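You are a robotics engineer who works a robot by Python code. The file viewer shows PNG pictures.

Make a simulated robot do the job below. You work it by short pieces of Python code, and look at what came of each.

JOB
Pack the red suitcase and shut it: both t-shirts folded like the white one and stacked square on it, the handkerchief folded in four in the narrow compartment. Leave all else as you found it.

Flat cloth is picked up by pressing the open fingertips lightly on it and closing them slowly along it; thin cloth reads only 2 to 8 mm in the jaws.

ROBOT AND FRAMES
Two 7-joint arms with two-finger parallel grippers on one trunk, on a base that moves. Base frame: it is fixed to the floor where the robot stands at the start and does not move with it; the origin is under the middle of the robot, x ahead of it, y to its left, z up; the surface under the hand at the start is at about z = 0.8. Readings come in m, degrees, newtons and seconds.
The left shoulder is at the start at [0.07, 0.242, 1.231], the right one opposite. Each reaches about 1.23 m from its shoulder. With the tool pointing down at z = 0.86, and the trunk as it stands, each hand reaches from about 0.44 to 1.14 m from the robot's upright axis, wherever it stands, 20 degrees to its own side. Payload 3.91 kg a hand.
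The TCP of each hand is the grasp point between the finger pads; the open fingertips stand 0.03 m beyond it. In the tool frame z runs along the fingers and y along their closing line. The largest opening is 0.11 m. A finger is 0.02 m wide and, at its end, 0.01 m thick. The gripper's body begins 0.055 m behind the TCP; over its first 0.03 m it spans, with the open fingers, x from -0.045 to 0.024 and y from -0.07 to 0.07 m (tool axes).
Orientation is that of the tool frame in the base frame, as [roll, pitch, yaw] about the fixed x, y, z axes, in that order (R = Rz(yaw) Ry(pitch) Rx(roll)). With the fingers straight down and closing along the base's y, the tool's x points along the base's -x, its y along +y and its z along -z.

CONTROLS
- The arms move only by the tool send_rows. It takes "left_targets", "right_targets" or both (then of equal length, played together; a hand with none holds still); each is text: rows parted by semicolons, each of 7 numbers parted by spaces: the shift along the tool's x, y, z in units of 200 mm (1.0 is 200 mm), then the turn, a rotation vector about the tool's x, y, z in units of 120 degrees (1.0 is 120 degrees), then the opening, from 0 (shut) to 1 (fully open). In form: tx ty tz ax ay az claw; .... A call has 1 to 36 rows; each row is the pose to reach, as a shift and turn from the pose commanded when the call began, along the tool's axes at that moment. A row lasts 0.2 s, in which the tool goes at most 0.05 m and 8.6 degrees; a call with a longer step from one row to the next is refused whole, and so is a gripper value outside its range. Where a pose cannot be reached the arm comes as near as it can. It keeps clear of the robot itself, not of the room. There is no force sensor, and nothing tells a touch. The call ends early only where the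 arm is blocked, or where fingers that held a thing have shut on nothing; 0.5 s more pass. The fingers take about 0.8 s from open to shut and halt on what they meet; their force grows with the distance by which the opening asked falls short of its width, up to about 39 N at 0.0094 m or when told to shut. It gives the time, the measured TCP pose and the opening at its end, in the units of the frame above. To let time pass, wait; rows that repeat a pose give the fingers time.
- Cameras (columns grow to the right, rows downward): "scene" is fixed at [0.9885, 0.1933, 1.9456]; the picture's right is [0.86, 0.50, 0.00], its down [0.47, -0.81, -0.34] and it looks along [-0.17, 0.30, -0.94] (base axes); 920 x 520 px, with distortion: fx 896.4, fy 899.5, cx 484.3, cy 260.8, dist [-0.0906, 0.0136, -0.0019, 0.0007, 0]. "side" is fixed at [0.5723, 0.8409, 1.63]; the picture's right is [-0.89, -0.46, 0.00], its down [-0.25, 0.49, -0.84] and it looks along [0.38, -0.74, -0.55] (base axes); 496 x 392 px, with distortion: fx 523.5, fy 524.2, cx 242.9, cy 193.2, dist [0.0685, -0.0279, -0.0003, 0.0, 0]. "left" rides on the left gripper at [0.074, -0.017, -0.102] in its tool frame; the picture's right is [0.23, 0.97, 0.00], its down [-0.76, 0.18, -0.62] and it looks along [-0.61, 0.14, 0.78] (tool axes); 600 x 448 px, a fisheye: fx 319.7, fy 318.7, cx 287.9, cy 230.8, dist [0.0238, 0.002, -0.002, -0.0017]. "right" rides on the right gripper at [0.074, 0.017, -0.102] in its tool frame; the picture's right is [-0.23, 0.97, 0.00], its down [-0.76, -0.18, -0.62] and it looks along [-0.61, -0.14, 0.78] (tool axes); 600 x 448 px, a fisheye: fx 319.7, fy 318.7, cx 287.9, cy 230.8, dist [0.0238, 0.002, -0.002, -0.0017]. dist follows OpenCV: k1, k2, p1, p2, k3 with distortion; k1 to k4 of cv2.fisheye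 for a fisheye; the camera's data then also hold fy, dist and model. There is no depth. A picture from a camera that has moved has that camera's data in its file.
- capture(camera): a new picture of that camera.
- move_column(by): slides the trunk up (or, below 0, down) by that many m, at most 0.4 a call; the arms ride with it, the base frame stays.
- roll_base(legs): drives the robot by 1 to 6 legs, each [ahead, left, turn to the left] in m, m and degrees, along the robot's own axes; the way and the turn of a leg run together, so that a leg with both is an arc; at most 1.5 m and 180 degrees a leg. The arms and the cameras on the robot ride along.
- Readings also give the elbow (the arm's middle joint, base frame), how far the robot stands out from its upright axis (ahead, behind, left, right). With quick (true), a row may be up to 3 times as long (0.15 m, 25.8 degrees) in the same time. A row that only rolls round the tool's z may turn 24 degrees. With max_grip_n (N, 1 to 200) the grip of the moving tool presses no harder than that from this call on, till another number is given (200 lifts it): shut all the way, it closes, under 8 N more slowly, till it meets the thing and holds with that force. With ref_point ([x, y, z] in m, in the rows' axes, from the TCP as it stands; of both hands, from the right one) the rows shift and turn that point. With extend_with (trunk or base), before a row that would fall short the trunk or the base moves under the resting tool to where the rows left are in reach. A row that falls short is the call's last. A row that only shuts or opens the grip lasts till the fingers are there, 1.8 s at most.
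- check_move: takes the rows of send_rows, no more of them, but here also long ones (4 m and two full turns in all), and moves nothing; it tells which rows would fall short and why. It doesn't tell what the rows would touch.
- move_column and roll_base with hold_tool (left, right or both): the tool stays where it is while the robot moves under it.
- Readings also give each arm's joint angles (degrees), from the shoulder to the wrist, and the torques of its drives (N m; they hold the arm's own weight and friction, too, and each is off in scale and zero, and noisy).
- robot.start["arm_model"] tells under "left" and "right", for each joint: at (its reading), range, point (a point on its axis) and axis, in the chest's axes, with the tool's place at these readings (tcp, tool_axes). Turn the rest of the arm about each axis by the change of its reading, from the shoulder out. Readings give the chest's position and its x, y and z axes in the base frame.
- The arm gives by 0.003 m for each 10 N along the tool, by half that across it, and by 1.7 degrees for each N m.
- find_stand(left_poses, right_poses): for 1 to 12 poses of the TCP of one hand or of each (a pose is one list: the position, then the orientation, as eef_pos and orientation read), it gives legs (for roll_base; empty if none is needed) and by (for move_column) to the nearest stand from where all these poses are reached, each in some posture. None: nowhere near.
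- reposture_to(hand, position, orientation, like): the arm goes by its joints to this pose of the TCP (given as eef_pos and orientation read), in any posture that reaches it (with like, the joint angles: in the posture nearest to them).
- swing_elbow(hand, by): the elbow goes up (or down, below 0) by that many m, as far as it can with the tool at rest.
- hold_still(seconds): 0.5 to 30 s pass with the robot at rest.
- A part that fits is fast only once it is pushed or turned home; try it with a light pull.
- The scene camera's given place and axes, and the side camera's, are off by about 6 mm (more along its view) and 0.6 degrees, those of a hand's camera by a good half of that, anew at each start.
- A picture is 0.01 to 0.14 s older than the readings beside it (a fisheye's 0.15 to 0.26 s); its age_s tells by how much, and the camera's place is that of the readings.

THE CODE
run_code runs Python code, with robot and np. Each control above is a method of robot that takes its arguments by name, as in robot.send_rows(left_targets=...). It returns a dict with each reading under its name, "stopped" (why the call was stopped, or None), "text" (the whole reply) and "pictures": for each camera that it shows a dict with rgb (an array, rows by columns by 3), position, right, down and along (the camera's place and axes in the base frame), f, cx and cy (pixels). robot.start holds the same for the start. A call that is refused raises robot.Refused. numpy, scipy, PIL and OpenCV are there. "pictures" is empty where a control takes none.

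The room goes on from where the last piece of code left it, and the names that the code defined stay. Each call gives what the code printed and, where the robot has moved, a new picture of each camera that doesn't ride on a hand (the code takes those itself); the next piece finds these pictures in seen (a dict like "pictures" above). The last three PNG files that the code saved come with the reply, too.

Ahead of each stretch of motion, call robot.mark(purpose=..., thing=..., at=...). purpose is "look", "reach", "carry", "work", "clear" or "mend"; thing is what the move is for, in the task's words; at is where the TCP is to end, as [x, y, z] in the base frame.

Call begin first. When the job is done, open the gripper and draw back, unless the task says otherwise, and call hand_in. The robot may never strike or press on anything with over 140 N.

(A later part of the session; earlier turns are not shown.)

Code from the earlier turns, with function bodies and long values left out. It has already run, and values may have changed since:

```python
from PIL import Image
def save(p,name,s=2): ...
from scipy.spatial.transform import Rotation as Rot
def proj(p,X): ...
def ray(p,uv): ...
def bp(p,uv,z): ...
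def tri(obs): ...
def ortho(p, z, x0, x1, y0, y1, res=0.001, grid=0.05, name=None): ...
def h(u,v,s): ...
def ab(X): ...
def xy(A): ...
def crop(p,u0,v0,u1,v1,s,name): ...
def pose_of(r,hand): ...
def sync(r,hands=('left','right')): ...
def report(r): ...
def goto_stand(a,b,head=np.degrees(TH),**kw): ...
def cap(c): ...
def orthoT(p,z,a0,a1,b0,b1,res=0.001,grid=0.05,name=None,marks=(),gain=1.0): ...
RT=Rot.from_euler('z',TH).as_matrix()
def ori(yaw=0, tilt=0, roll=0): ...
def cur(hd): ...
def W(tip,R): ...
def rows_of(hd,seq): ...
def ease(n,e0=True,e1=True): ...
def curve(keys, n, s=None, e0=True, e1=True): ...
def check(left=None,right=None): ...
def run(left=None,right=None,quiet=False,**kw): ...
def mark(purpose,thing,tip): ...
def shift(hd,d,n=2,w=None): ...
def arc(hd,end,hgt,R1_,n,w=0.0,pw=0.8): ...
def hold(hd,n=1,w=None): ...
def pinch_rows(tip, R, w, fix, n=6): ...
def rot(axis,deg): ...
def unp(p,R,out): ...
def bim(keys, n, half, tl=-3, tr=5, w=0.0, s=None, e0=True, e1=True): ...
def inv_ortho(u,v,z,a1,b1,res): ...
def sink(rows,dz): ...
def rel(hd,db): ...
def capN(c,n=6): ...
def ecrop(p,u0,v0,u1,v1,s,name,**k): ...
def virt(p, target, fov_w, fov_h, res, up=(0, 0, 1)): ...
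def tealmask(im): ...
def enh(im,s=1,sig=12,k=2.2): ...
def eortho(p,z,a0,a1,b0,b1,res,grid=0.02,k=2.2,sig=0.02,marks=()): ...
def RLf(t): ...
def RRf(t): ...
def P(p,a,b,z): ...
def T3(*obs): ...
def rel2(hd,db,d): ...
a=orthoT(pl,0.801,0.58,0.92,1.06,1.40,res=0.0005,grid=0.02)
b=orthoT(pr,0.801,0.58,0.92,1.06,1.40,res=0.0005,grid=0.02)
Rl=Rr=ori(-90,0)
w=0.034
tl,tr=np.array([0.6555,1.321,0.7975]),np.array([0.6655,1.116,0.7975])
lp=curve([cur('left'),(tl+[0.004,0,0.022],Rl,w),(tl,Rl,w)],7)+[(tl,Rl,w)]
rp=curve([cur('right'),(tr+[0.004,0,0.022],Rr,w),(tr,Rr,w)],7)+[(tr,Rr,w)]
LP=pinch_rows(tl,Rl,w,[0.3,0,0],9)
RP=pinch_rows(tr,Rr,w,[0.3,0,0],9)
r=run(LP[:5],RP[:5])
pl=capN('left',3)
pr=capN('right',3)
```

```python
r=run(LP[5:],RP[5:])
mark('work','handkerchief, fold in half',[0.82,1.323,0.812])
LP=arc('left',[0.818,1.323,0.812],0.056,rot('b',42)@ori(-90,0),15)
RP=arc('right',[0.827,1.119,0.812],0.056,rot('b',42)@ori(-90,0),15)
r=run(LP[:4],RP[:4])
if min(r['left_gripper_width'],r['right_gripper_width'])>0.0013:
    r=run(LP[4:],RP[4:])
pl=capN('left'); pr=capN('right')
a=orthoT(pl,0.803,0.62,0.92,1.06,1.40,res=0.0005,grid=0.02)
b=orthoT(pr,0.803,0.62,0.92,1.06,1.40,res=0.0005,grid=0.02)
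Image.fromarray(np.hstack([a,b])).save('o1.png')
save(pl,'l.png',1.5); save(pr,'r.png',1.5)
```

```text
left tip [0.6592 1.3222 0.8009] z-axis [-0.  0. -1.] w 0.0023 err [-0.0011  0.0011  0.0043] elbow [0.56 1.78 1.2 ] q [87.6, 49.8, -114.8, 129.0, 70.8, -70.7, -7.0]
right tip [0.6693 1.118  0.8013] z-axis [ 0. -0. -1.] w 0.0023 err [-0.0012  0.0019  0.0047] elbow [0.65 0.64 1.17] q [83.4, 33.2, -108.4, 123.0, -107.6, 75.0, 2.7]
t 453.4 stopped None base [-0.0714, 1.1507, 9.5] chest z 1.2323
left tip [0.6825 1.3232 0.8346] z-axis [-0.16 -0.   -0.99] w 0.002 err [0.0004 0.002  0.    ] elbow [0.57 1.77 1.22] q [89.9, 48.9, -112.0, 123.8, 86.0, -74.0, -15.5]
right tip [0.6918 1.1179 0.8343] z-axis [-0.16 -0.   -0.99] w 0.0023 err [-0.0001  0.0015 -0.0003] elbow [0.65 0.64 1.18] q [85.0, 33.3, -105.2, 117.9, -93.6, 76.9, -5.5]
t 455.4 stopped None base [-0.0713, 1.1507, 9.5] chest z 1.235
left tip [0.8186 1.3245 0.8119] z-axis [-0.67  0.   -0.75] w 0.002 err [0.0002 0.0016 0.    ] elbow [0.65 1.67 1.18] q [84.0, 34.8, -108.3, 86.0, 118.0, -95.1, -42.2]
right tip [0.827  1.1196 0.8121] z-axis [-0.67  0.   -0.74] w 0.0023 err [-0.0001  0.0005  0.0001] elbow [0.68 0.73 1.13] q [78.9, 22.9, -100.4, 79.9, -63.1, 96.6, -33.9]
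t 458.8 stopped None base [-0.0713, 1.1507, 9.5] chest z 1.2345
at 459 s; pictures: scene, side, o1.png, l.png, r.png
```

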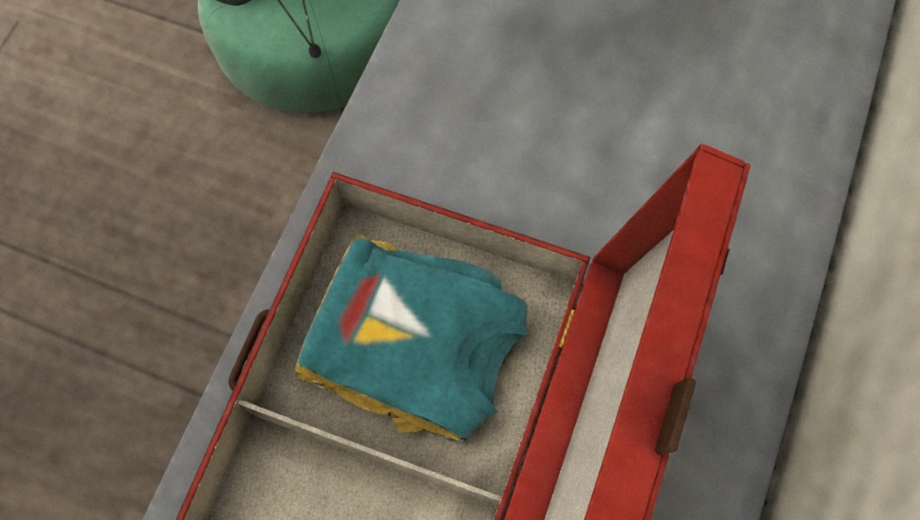

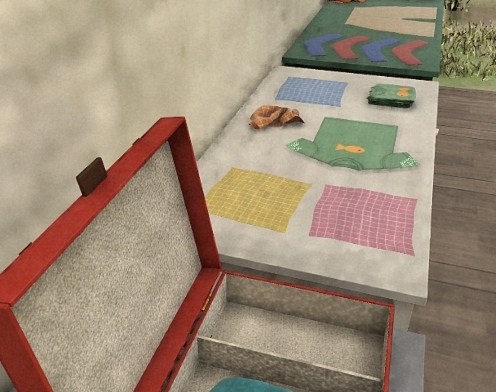

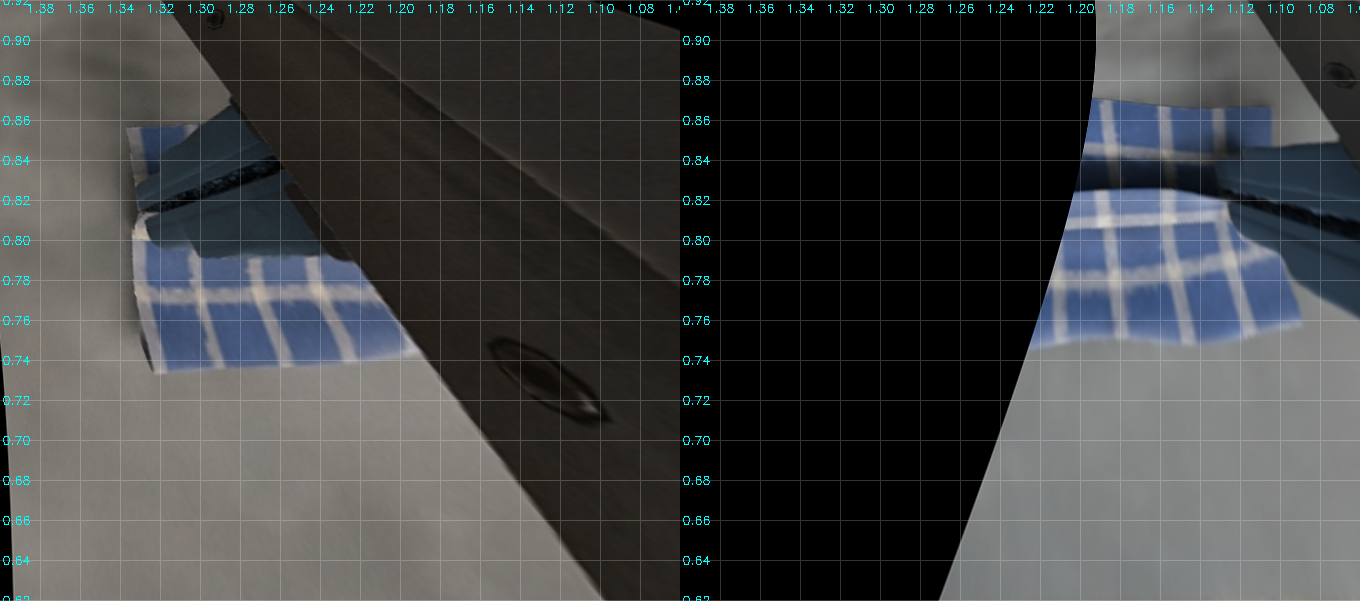

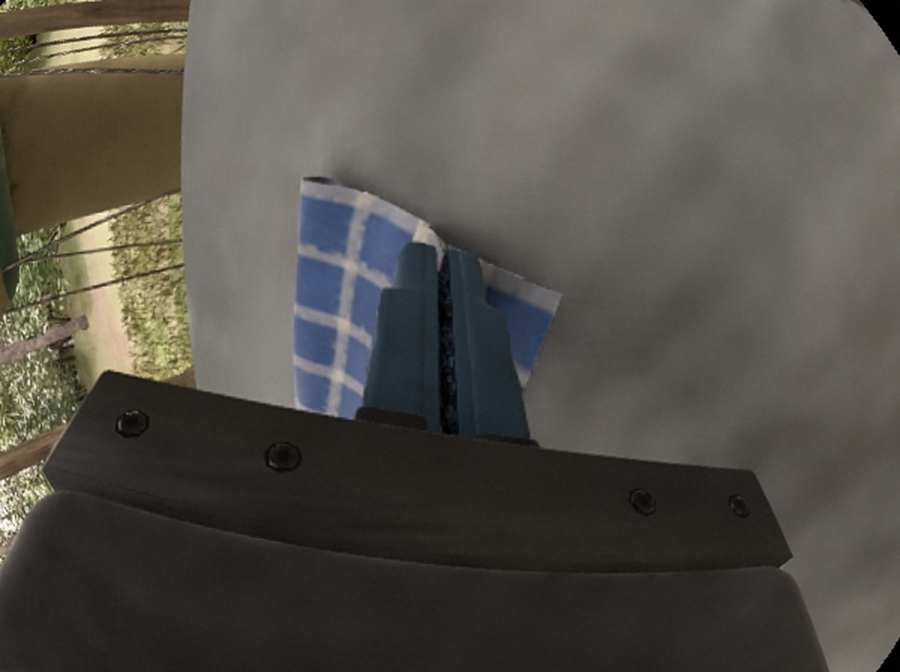

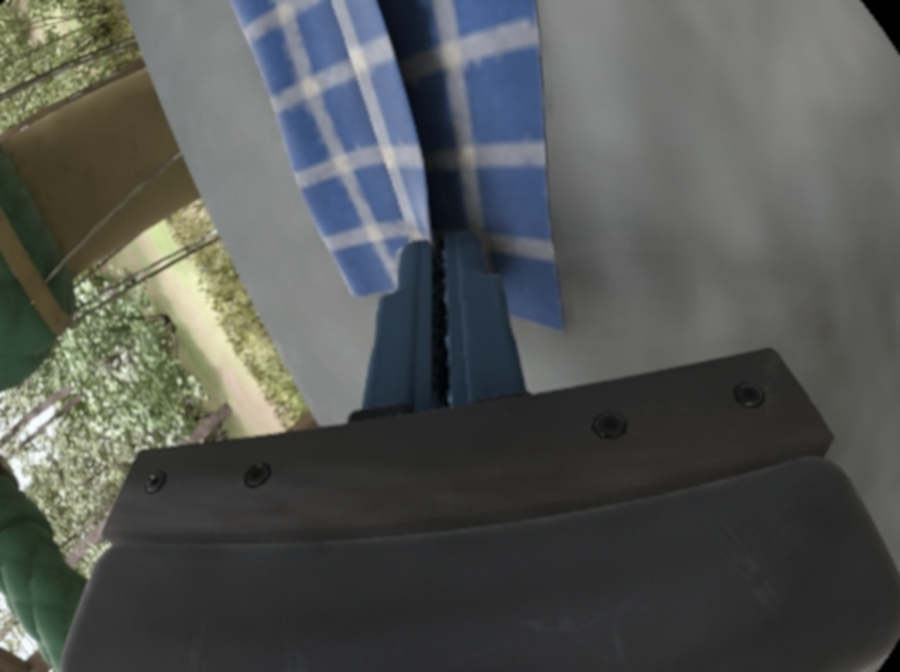

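```python
mark('clear','handkerchief, first fold',[0.87,1.323,0.84])
def relf(hd):
    t,R,_=cur(hd)
    return curve([cur(hd),(t+[0.003,0,0.0],rot('b',-4)@R,0.0),(t+[0.013,0,0.001],rot('b',-12)@R,0.022),(t+[0.03,0,0.001],rot('b',-16)@R,0.024),(t+[0.05,0,0.003],rot('b',-20)@R,0.024),(t+[0.058,0,0.035],rot('b',-28)@R,0.026)],13,s=[0,0.1,0.35,0.55,0.78,1],e0=False)
r=run(relf('left'),relf('right'))
pl=capN('left'); pr=capN('right')
a=orthoT(pl,0.803,0.66,0.92,1.06,1.40,res=0.0005,grid=0.02)
b=orthoT(pr,0.803,0.66,0.92,1.06,1.40,res=0.0005,grid=0.02)
Image.fromarray(np.hstack([a,b])).save('o1.png')
save(pl,'l.png',1.5); save(pr,'r.png',1.5)
```

```text
left tip [0.8759 1.3249 0.8483] z-axis [-0.24  0.   -0.97] w 0.0257 err [-0.0004  0.0018  0.0013] elbow [0.63 1.7  1.23] q [89.9, 38.9, -108.1, 95.5, 99.3, -79.5, -35.8]
right tip [0.8852 1.1203 0.8475] z-axis [-0.24  0.   -0.97] w 0.0254 err [0.     0.0012 0.0005] elbow [0.68 0.7  1.19] q [85.5, 26.0, -102.0, 89.4, -81.7, 82.0, -28.1]
t 462.7 stopped None base [-0.0714, 1.1507, 9.5] chest z 1.2397
at 463 s; pictures: scene, side, o1.png, l.png, r.png
```

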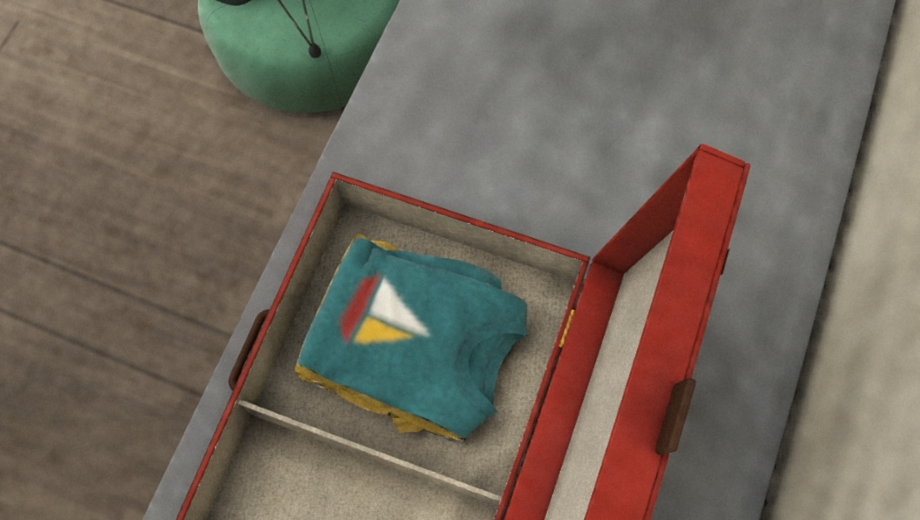

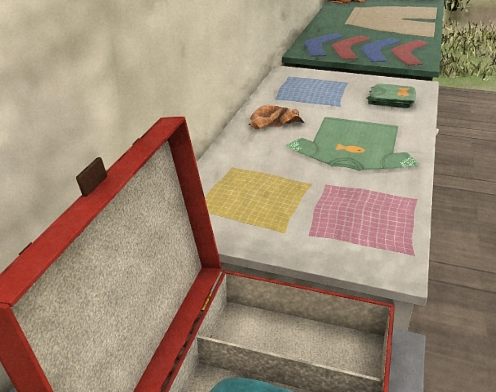

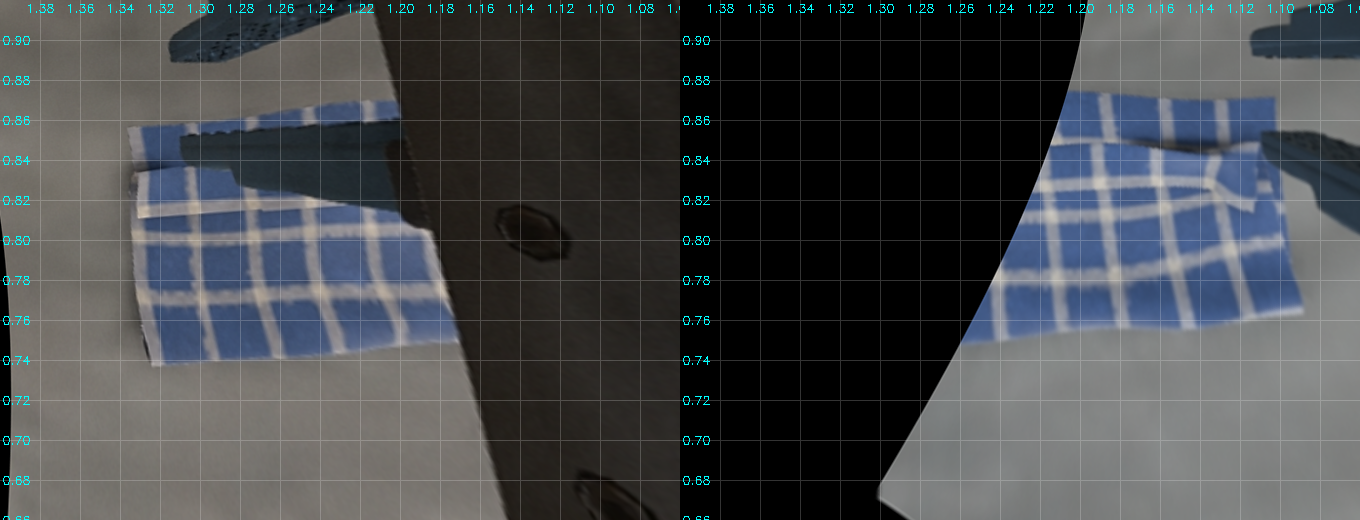

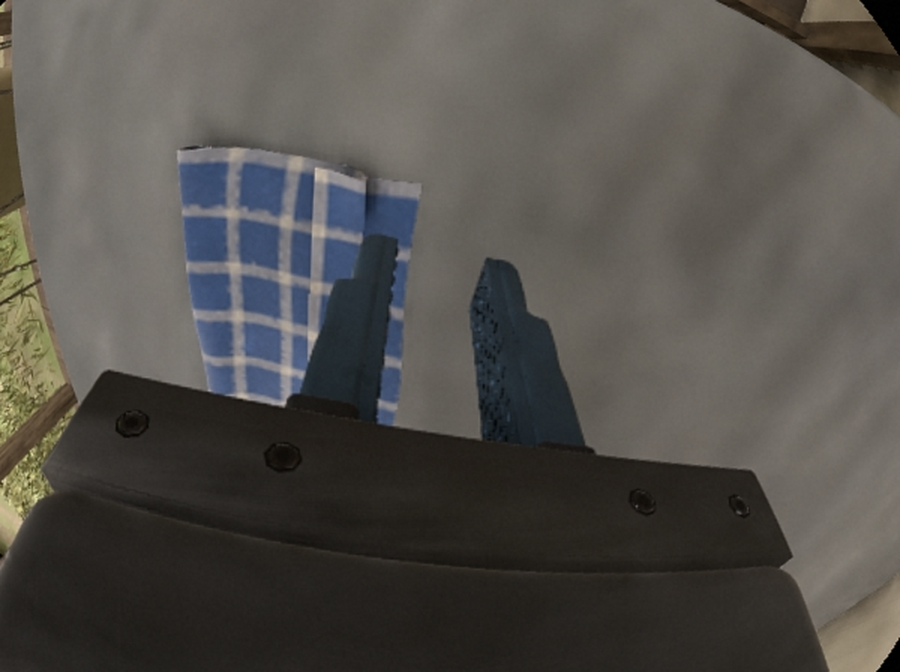

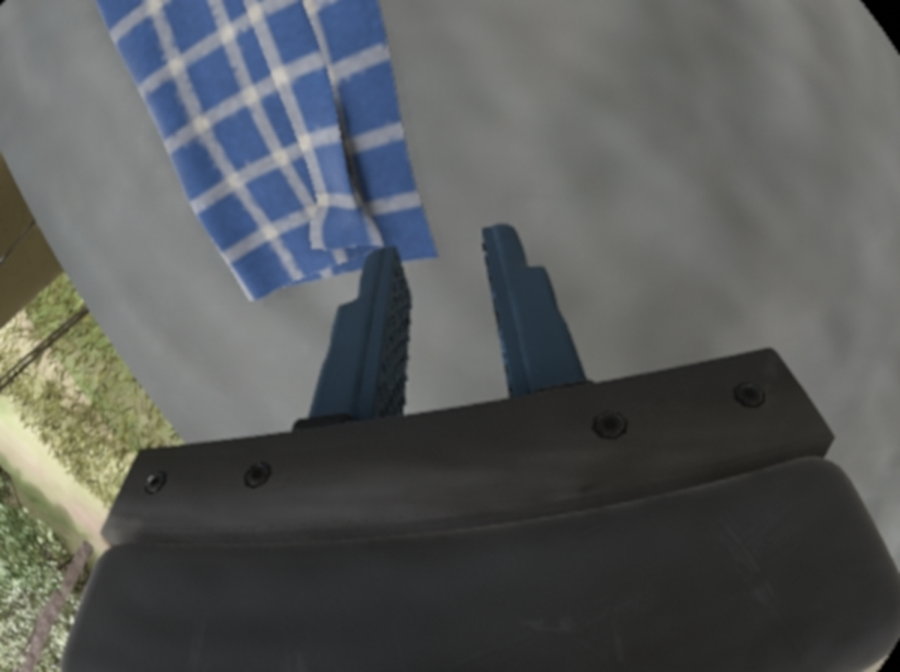

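```python
crop(pl,100,80,300,290,5,'l.png'); crop(pr,60,0,310,210,5,'r.png')
a=orthoT(pl,0.803,0.72,0.89,1.16,1.35,res=0.00025,grid=0.01)
b=orthoT(pr,0.803,0.72,0.89,1.08,1.27,res=0.00025,grid=0.01)
Image.fromarray(np.hstack([a,b])).save('o1.png'); print(ab(pl['position']),ab(pr['position']))
```

```text
[0.8899 1.3978 0.9801] [0.933  1.1941 0.9708]
at 463 s; pictures: l.png, r.png, o1.png
```

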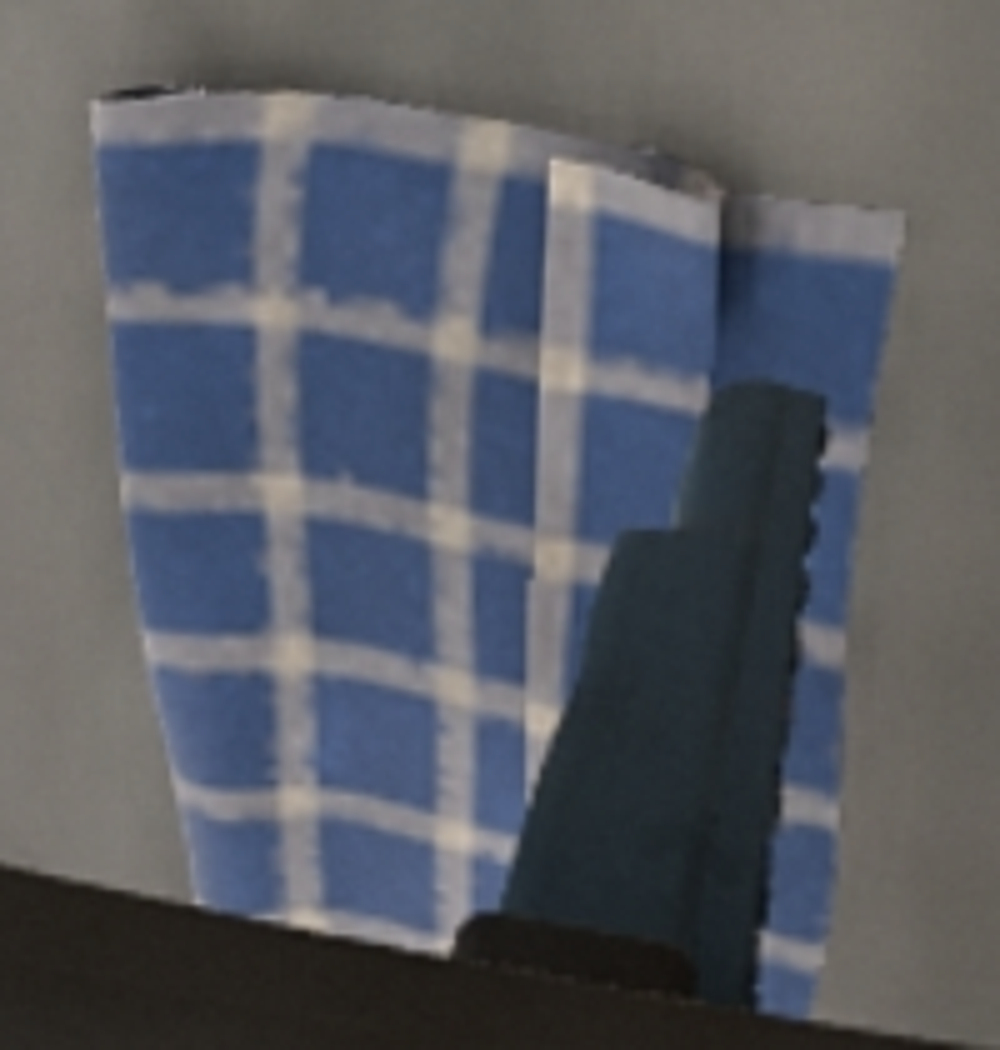

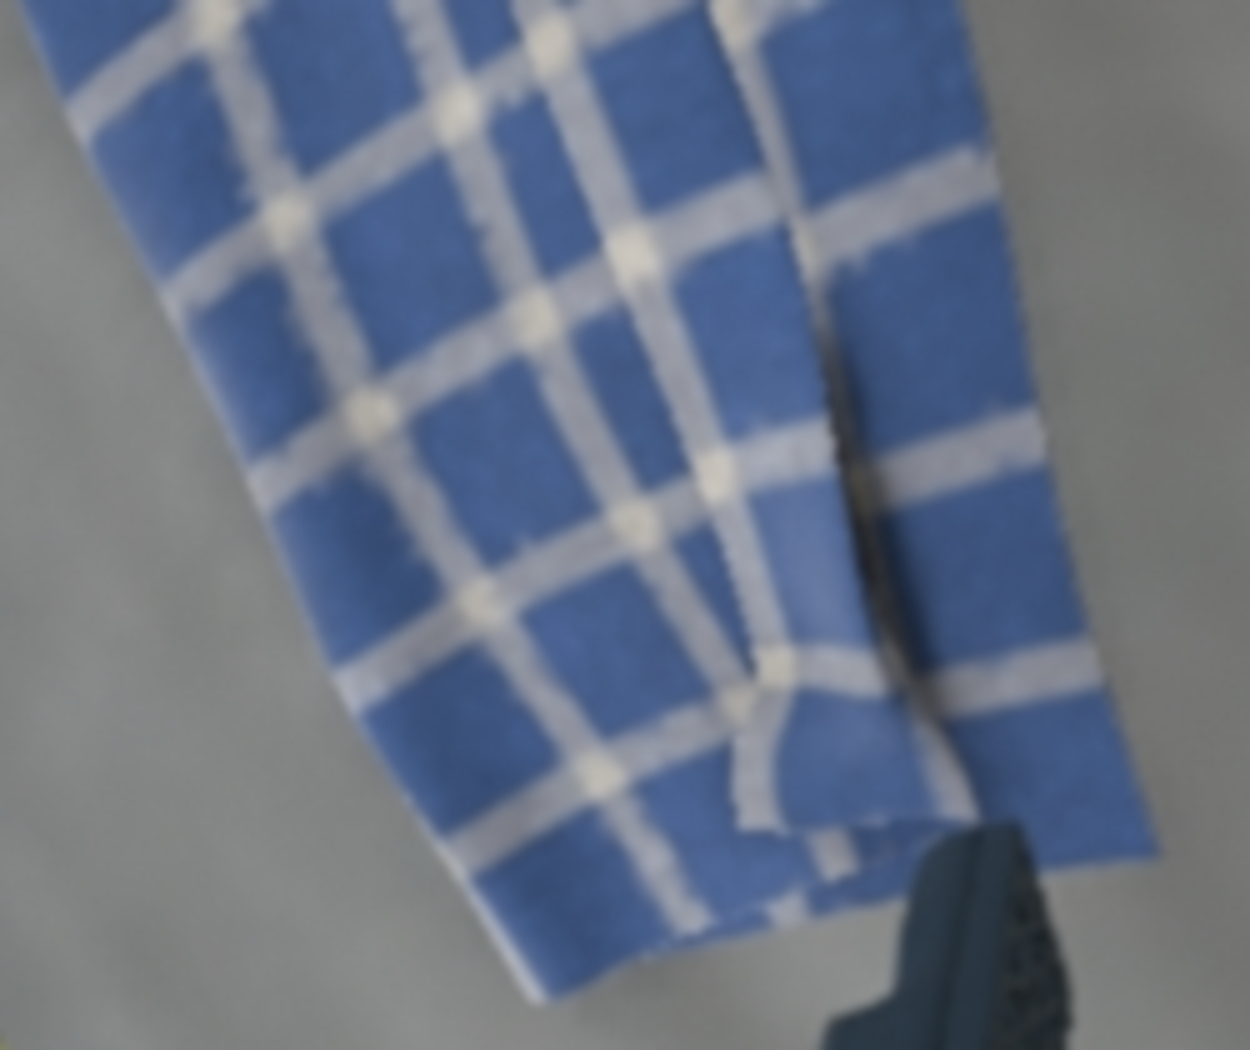

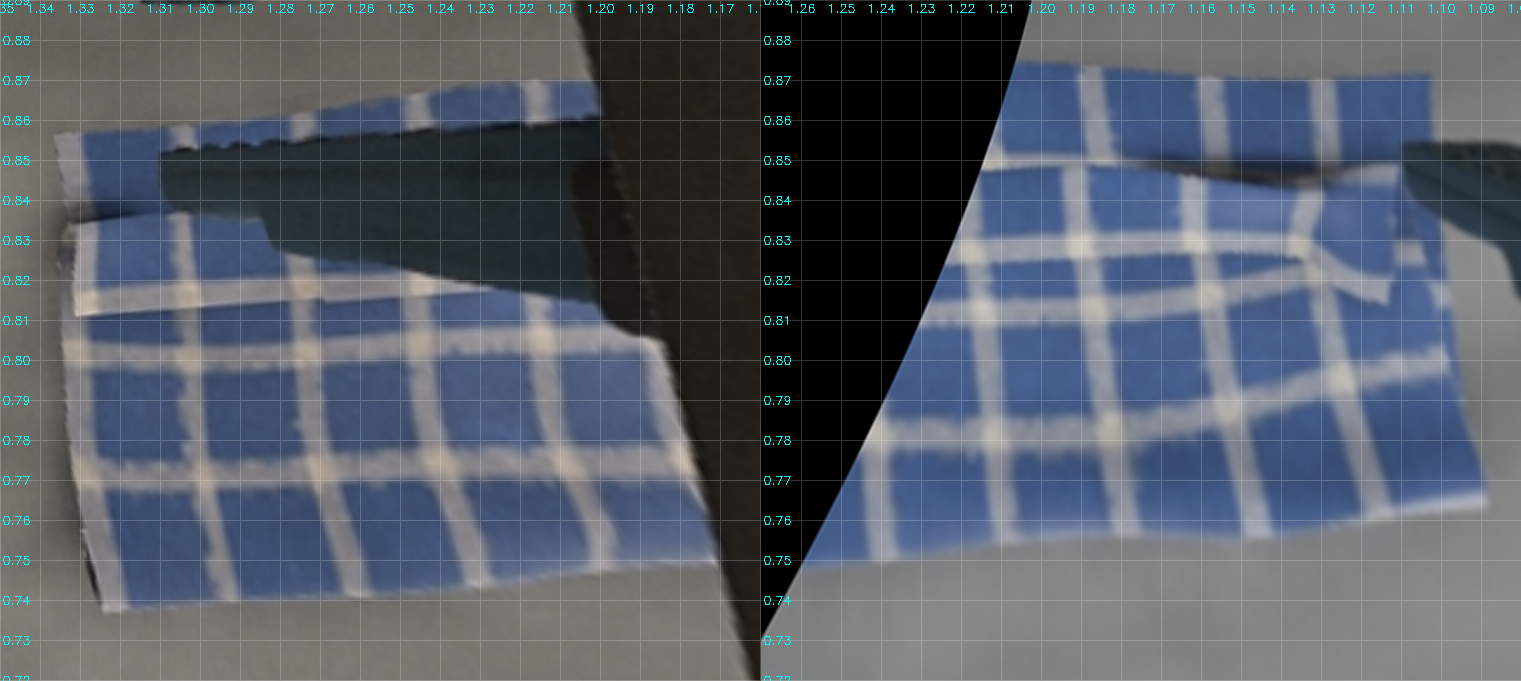

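```python
def spread(an,b,z0):
    out=[]
    for w_,dz in [(0.014,0.0005),(0.014,0.0005),(0.019,0.0005),(0.025,0.0005),(0.031,0.0005),(0.037,0.0005),(0.043,0.0008),(0.049,0.002),(0.055,0.0035),(0.061,0.005),(0.066,0.006)]:
        th=-np.degrees(dz/(w_+0.008))
        out.append((np.array([an+w_/2,b,z0+dz/2]),rot('b',th)@ori(-90,0),w_))
    return out
SL=spread(0.801,1.316,0.7992); SR=spread(0.806,1.124,0.7995)
mark('mend','handkerchief, smooth the turned hem out',SL[0][0])
def appr(hd,S):
    t,R,w_=S[0]
    return curve([cur(hd),(t+[0.012,0,0.035],rot('b',3)@R,w_),(t+[0.001,0,0.012],R,w_),(t,R,w_)],8,s=[0,0.45,0.75,1])
lp=appr('left',SL)+SL[1:]; rp=appr('right',SR)+SR[1:]
for sq in (lp,rp):
    t,R,w_=sq[-1]; sq+=[(t+[0,0,0.012],R,w_),(t+[0,0,0.035],R,w_),(t+[0,0,0.06],R,w_)]
c=check(lp,rp)
r=run(lp,rp)
pl=capN('left'); pr=capN('right')
a=orthoT(pl,0.803,0.72,0.90,1.16,1.35,res=0.00025,grid=0.01)
b=orthoT(pr,0.803,0.72,0.90,1.08,1.27,res=0.00025,grid=0.01)
Image.fromarray(np.hstack([a,b])).save('o1.png')
```

```text
left step [np.float64(0.025000000000000022), np.float64(3.8978251168378164)]
right step [np.float64(0.025000000000000022), np.float64(3.8978251168378164)]
every row is in reach
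left tip [0.8345 1.3176 0.863 ] z-axis [ 0.08 -0.01 -1.  ] w 0.0659 err [0.0001 0.0018 0.0008] elbow [0.59 1.74 1.25] q [92.3, 44.6, -110.1, 112.1, 79.3, -70.2, -20.1]
right tip [0.8394 1.1249 0.8625] z-axis [ 0.08 -0.   -1.  ] w 0.0667 err [ 0.0003  0.0011 -0.    ] elbow [0.67 0.66 1.22] q [88.5, 30.2, -104.9, 106.6, -101.1, 74.4, -11.4]
t 468.4 stopped None base [-0.0714, 1.1507, 9.5] chest z 1.2407
at 468 s; pictures: scene, side, o1.png
```

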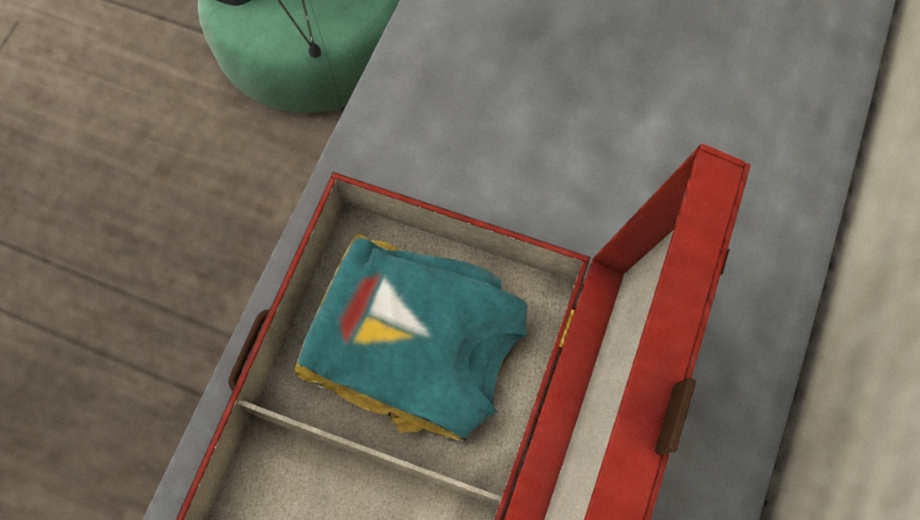

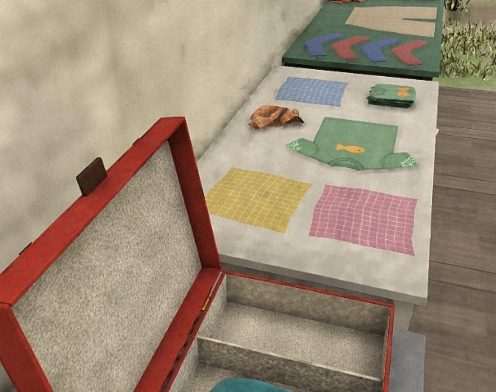

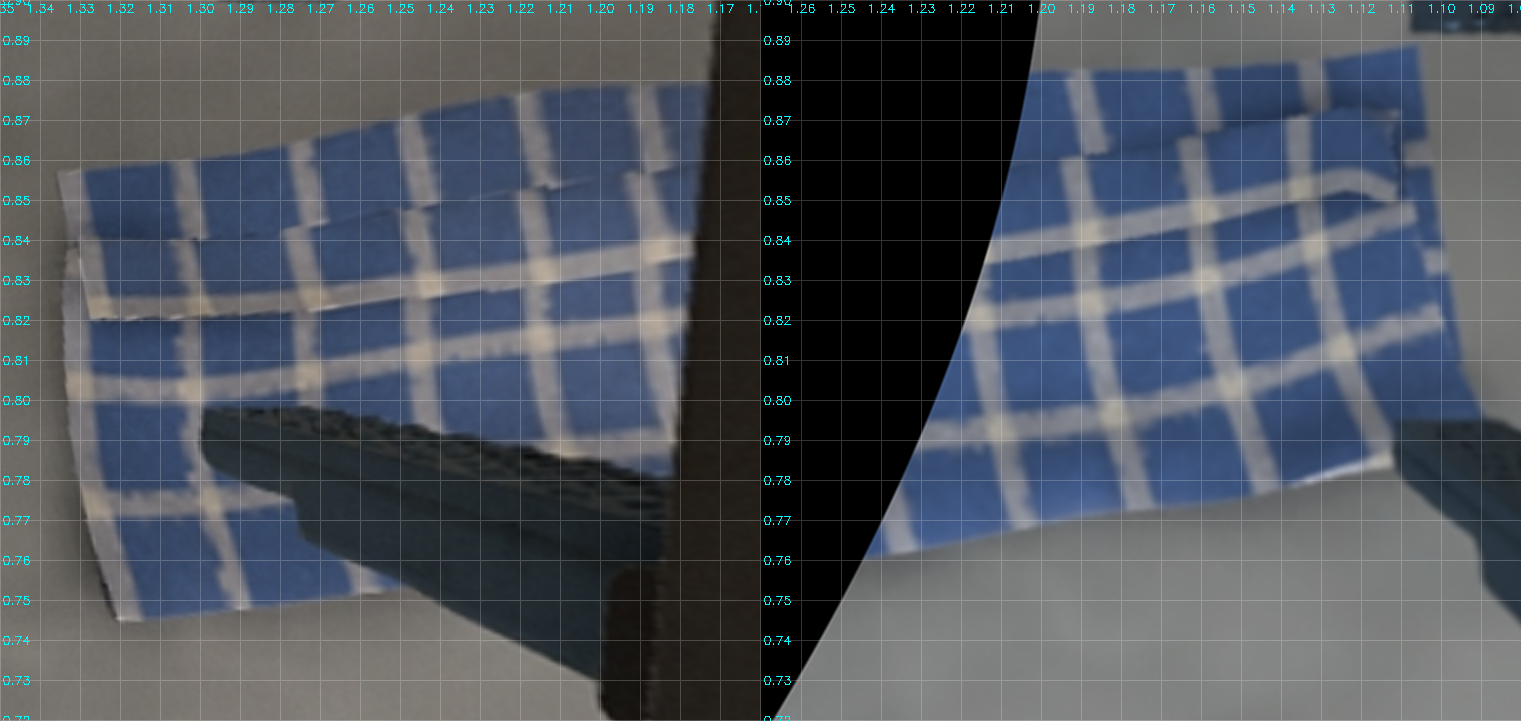

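```python
RA=rot('b',-42)@ori(0,0); RB=rot('b',10)@ori(-180,0)
tA=np.array([0.780,1.315,0.8047]); tB=np.array([0.805,1.317,0.8017])
mark('mend','handkerchief, smooth the turned hem out',tB)
lp=curve([cur('left'),((0.87,1.32,0.89),rot('b',8)@ori(-140,0),0.02),((0.835,1.318,0.85),RB,0.0),(tB+[0.002,0,0.012],RB,0.0),(tB,RB,0.0)],22,s=[0,0.36,0.66,0.88,1])
rp=curve([cur('right'),((0.77,1.15,0.89),rot('b',-20)@ori(-45,0),0.02),((0.74,1.27,0.86),rot('b',-38)@ori(-3,0),0.0),(tA+[-0.006,-0.003,0.014],RA,0.0),(tA,RA,0.0)],22,s=[0,0.36,0.66,0.88,1])
def boxpts(t,R,w):
    P=[]
    for x in np.linspace(-0.045,0.024,4):
        for y in np.linspace(-0.07,0.07,7):
            for z in (-0.085,-0.1,-0.115,-0.14): P.append((x,y,z))
    for z in np.linspace(0,-0.085,8):
        for x in (-0.01,0.01):
            for y in (-w/2-0.012,w/2+0.012): P.append((x,y,z))
    for z in np.linspace(-0.15,-0.30,5):
        for an in np.arange(0,6.28,0.78): P.append((0.047*np.cos(an),0.047*np.sin(an),z))
    for d in ((0.02,0,0),(-0.0,0.035,0),(0,-0.035,0),(0,0,0.02),(0,0,-0.02)): P.append((0.074+d[0],d[1],-0.132+d[2]))
    return t+np.array(P)@R.T
from scipy.spatial import cKDTree
def gaps(lp,rp): return [round(float(cKDTree(boxpts(*a)).query(boxpts(*b))[0].min()),3) for a,b in zip(lp,rp)]
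print(gaps(lp,rp))
c=check(lp,rp)
```

```text
[0.056, 0.06, 0.068, 0.078, 0.089, 0.093, 0.097, 0.103, 0.099, 0.086, 0.076, 0.072, 0.076, 0.08, 0.065, 0.047, 0.032, 0.021, 0.016, 0.013, 0.011, 0.011]
left step [np.float64(0.013045390251784724), np.float64(7.627283830471693)]
right step [np.float64(0.030610254546348997), np.float64(8.609591924167084)]
every row is in reach
at 468 s; pictures: scene, side
```

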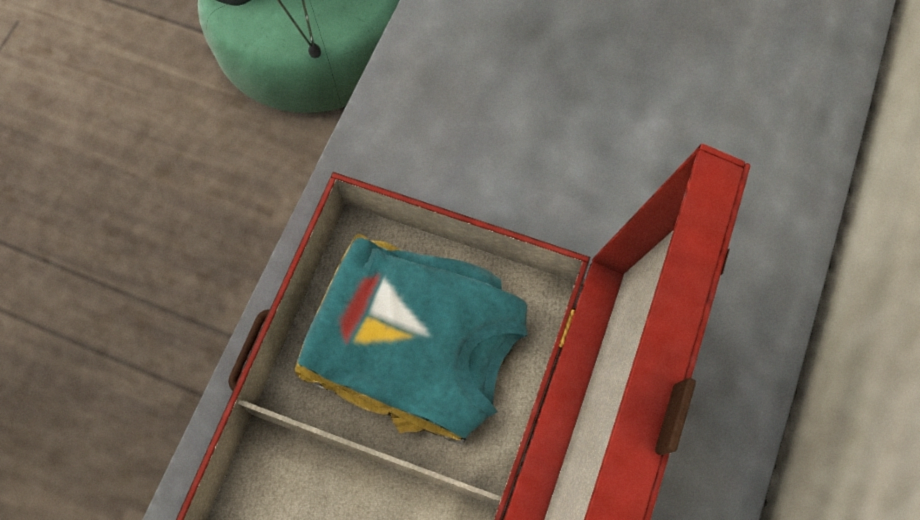

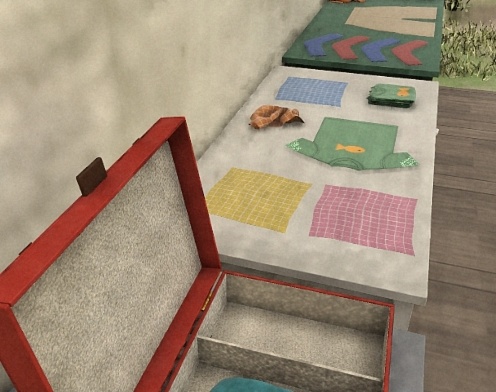

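```python
RB=rot('b',13)@ori(-180,0)
tA=np.array([0.776,1.313,0.8047]); tB=np.array([0.805,1.316,0.8022])
lp=curve([cur('left'),((0.87,1.32,0.89),rot('b',8)@ori(-140,0),0.02),((0.835,1.318,0.85),RB,0.0),(tB+[0.002,0,0.012],RB,0.0),(tB,RB,0.0)],23,s=[0,0.36,0.68,0.88,1])
rp=curve([cur('right'),((0.77,1.15,0.89),rot('b',-20)@ori(-45,0),0.02),((0.74,1.27,0.86),rot('b',-38)@ori(-3,0),0.0),(tA+[-0.006,-0.003,0.014],RA,0.0),(tA,RA,0.0)],23,s=[0,0.36,0.68,0.88,1])
c=check(lp,rp)
if 'every row' in c['text']:
    r=run(lp,rp)
    pl=capN('left'); pr=capN('right')
    save(pl,'l.png',2); save(pr,'r.png',1.5)
```

```text
left step [np.float64(0.01279278226124461), np.float64(7.347336987690497)]
right step [np.float64(0.026934510977474454), np.float64(7.730416598061283)]
every row is in reach
left tip [0.8049 1.3172 0.8034] z-axis [-0.22 -0.   -0.98] w 0.0 err [-0.0005  0.0012  0.0013] elbow [0.61 1.72 1.2 ] q [87.0, 41.6, -109.3, 104.5, 93.4, -75.6, -118.6]
right tip [0.7746 1.3144 0.8083] z-axis [ 0.67  0.   -0.74] w 0.0 err [-0.0016  0.0012  0.0036] elbow [0.72 0.91 1.26] q [94.6, 2.4, -124.5, 111.2, -139.4, 77.5, -53.2]
t 473.4 stopped None base [-0.0714, 1.1507, 9.5] chest z 1.2352
at 474 s; pictures: scene, side, l.png, r.png
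```

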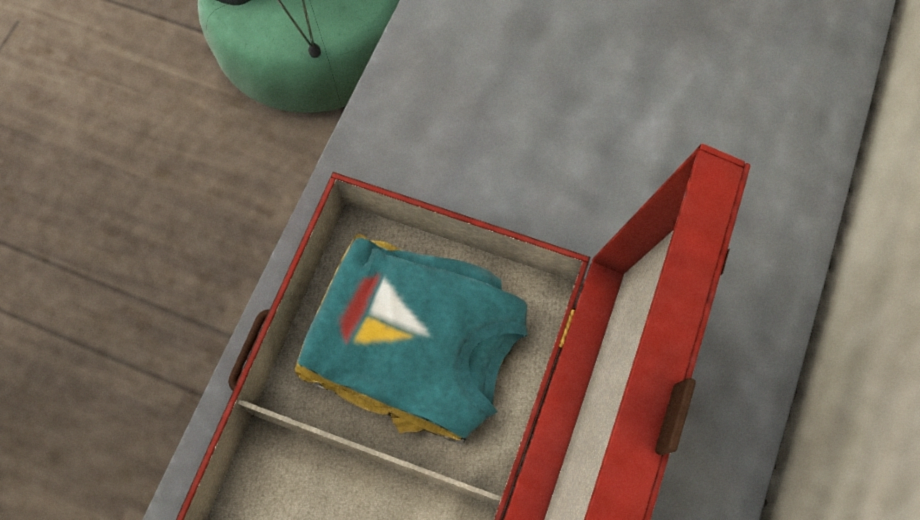

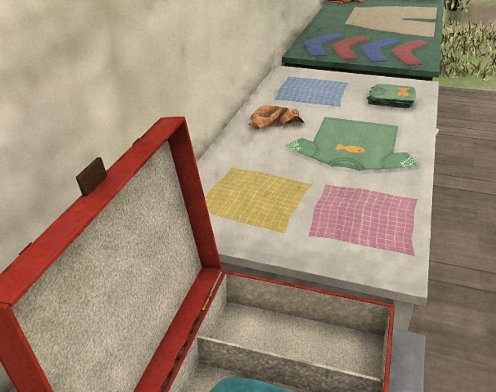

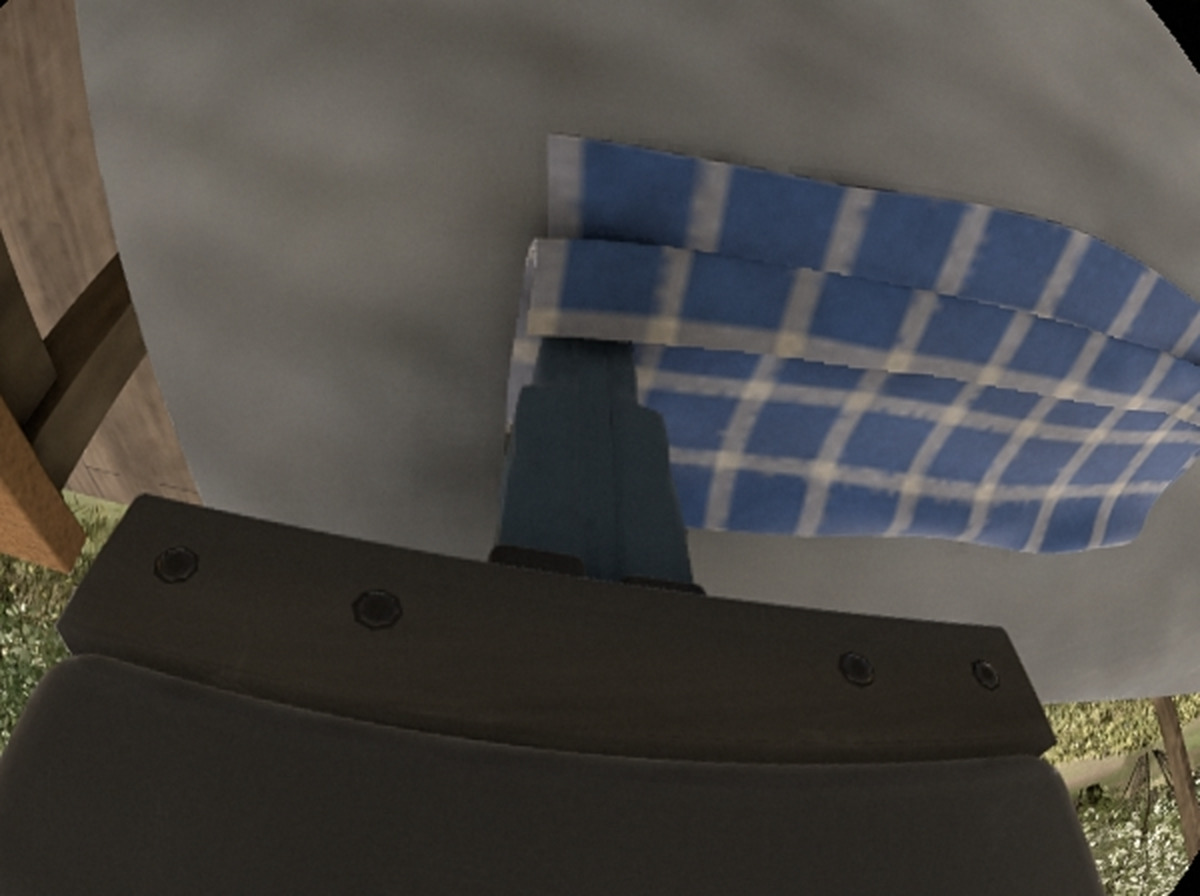

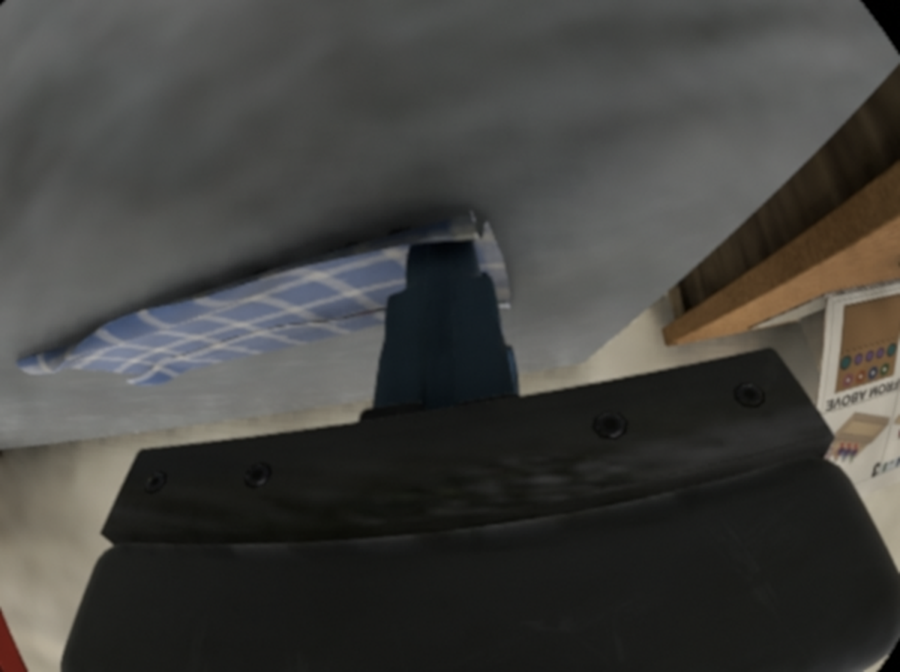

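```python
r=run(left=shift('left',[0.03,0,0],5))
pl=capN('left',3); crop(pl,180,0,480,240,4,'l.png')
```

```text
left tip [0.8345 1.3169 0.8034] z-axis [-0.22 -0.   -0.97] w 0.0 err [-0.0006  0.0009  0.0012] elbow [0.62 1.71 1.2 ] q [86.5, 40.1, -108.2, 100.1, 94.8, -76.6, -121.5]
right tip [0.7762 1.3149 0.8084] z-axis [ 0.67  0.   -0.74] w 0.0 err [-0.0002  0.0019  0.0036] elbow [0.73 0.91 1.26] q [94.6, 2.3, -124.6, 111.1, -139.7, 77.6, -53.1]
t 474.9 stopped None base [-0.0714, 1.1508, 9.5] chest z 1.235
at 475 s; pictures: scene, side, l.png
```

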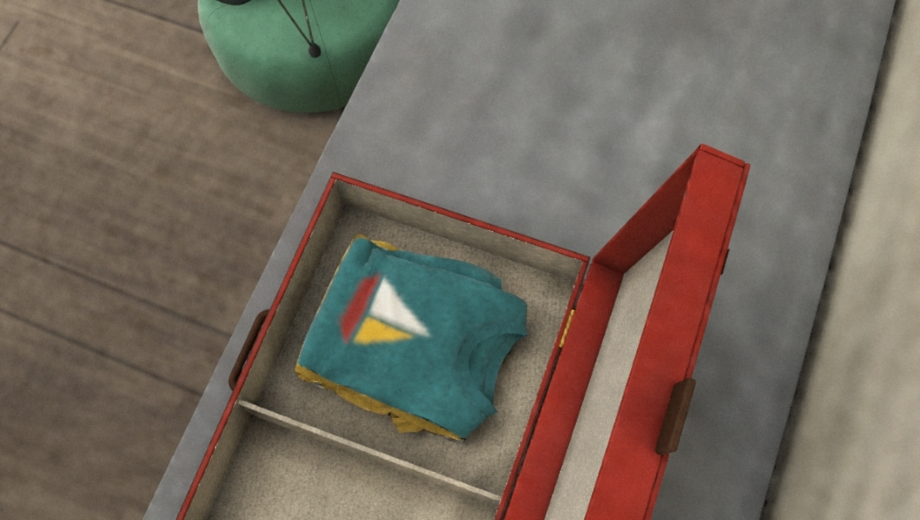

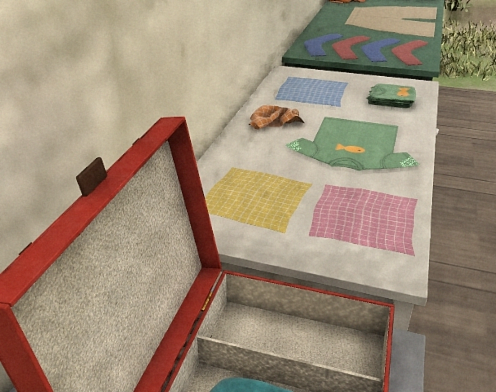

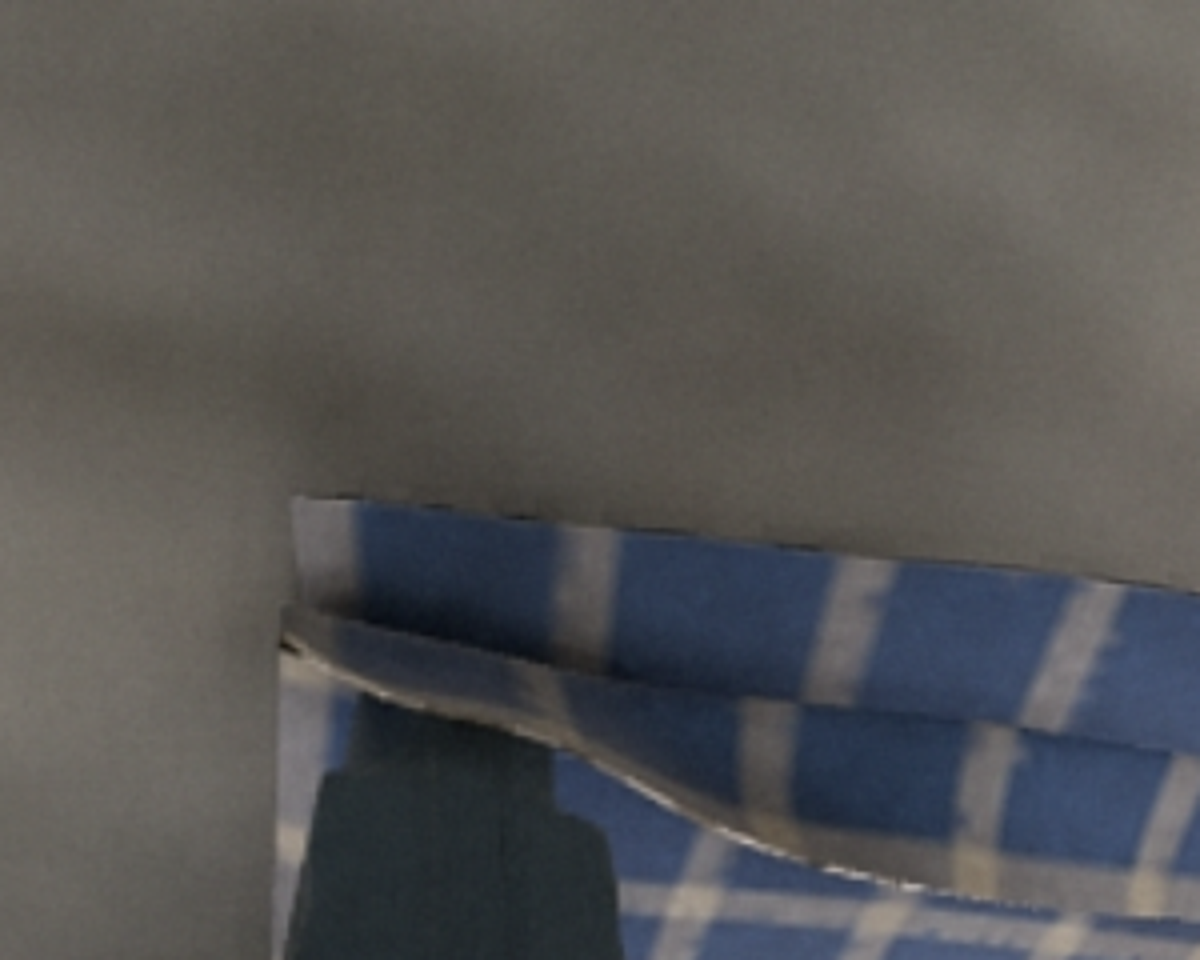

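```python
t,R,_=cur('left')
lp=curve([cur('left'),((0.853,1.314,0.8026),R,0),((0.856,1.29,0.8034),R,0),((0.859,1.25,0.8036),R,0)],8,e0=False)
r=run(left=lp)
pl=capN('left',3); save(pl,'l.png',2)
```

```text
left tip [0.8594 1.2512 0.8039] z-axis [-0.22 -0.   -0.98] w 0.0 err [0.     0.0013 0.0004] elbow [0.65 1.66 1.19] q [85.7, 33.2, -106.8, 95.2, 95.7, -77.1, -119.5]
right tip [0.7761 1.3149 0.8084] z-axis [ 0.67 -0.   -0.74] w 0.0 err [-0.0003  0.0019  0.0036] elbow [0.73 0.91 1.26] q [94.6, 2.2, -124.6, 111.1, -139.7, 77.7, -53.1]
t 477.3 stopped None base [-0.0714, 1.1507, 9.5] chest z 1.2356
at 477 s; pictures: scene, side, l.png
```

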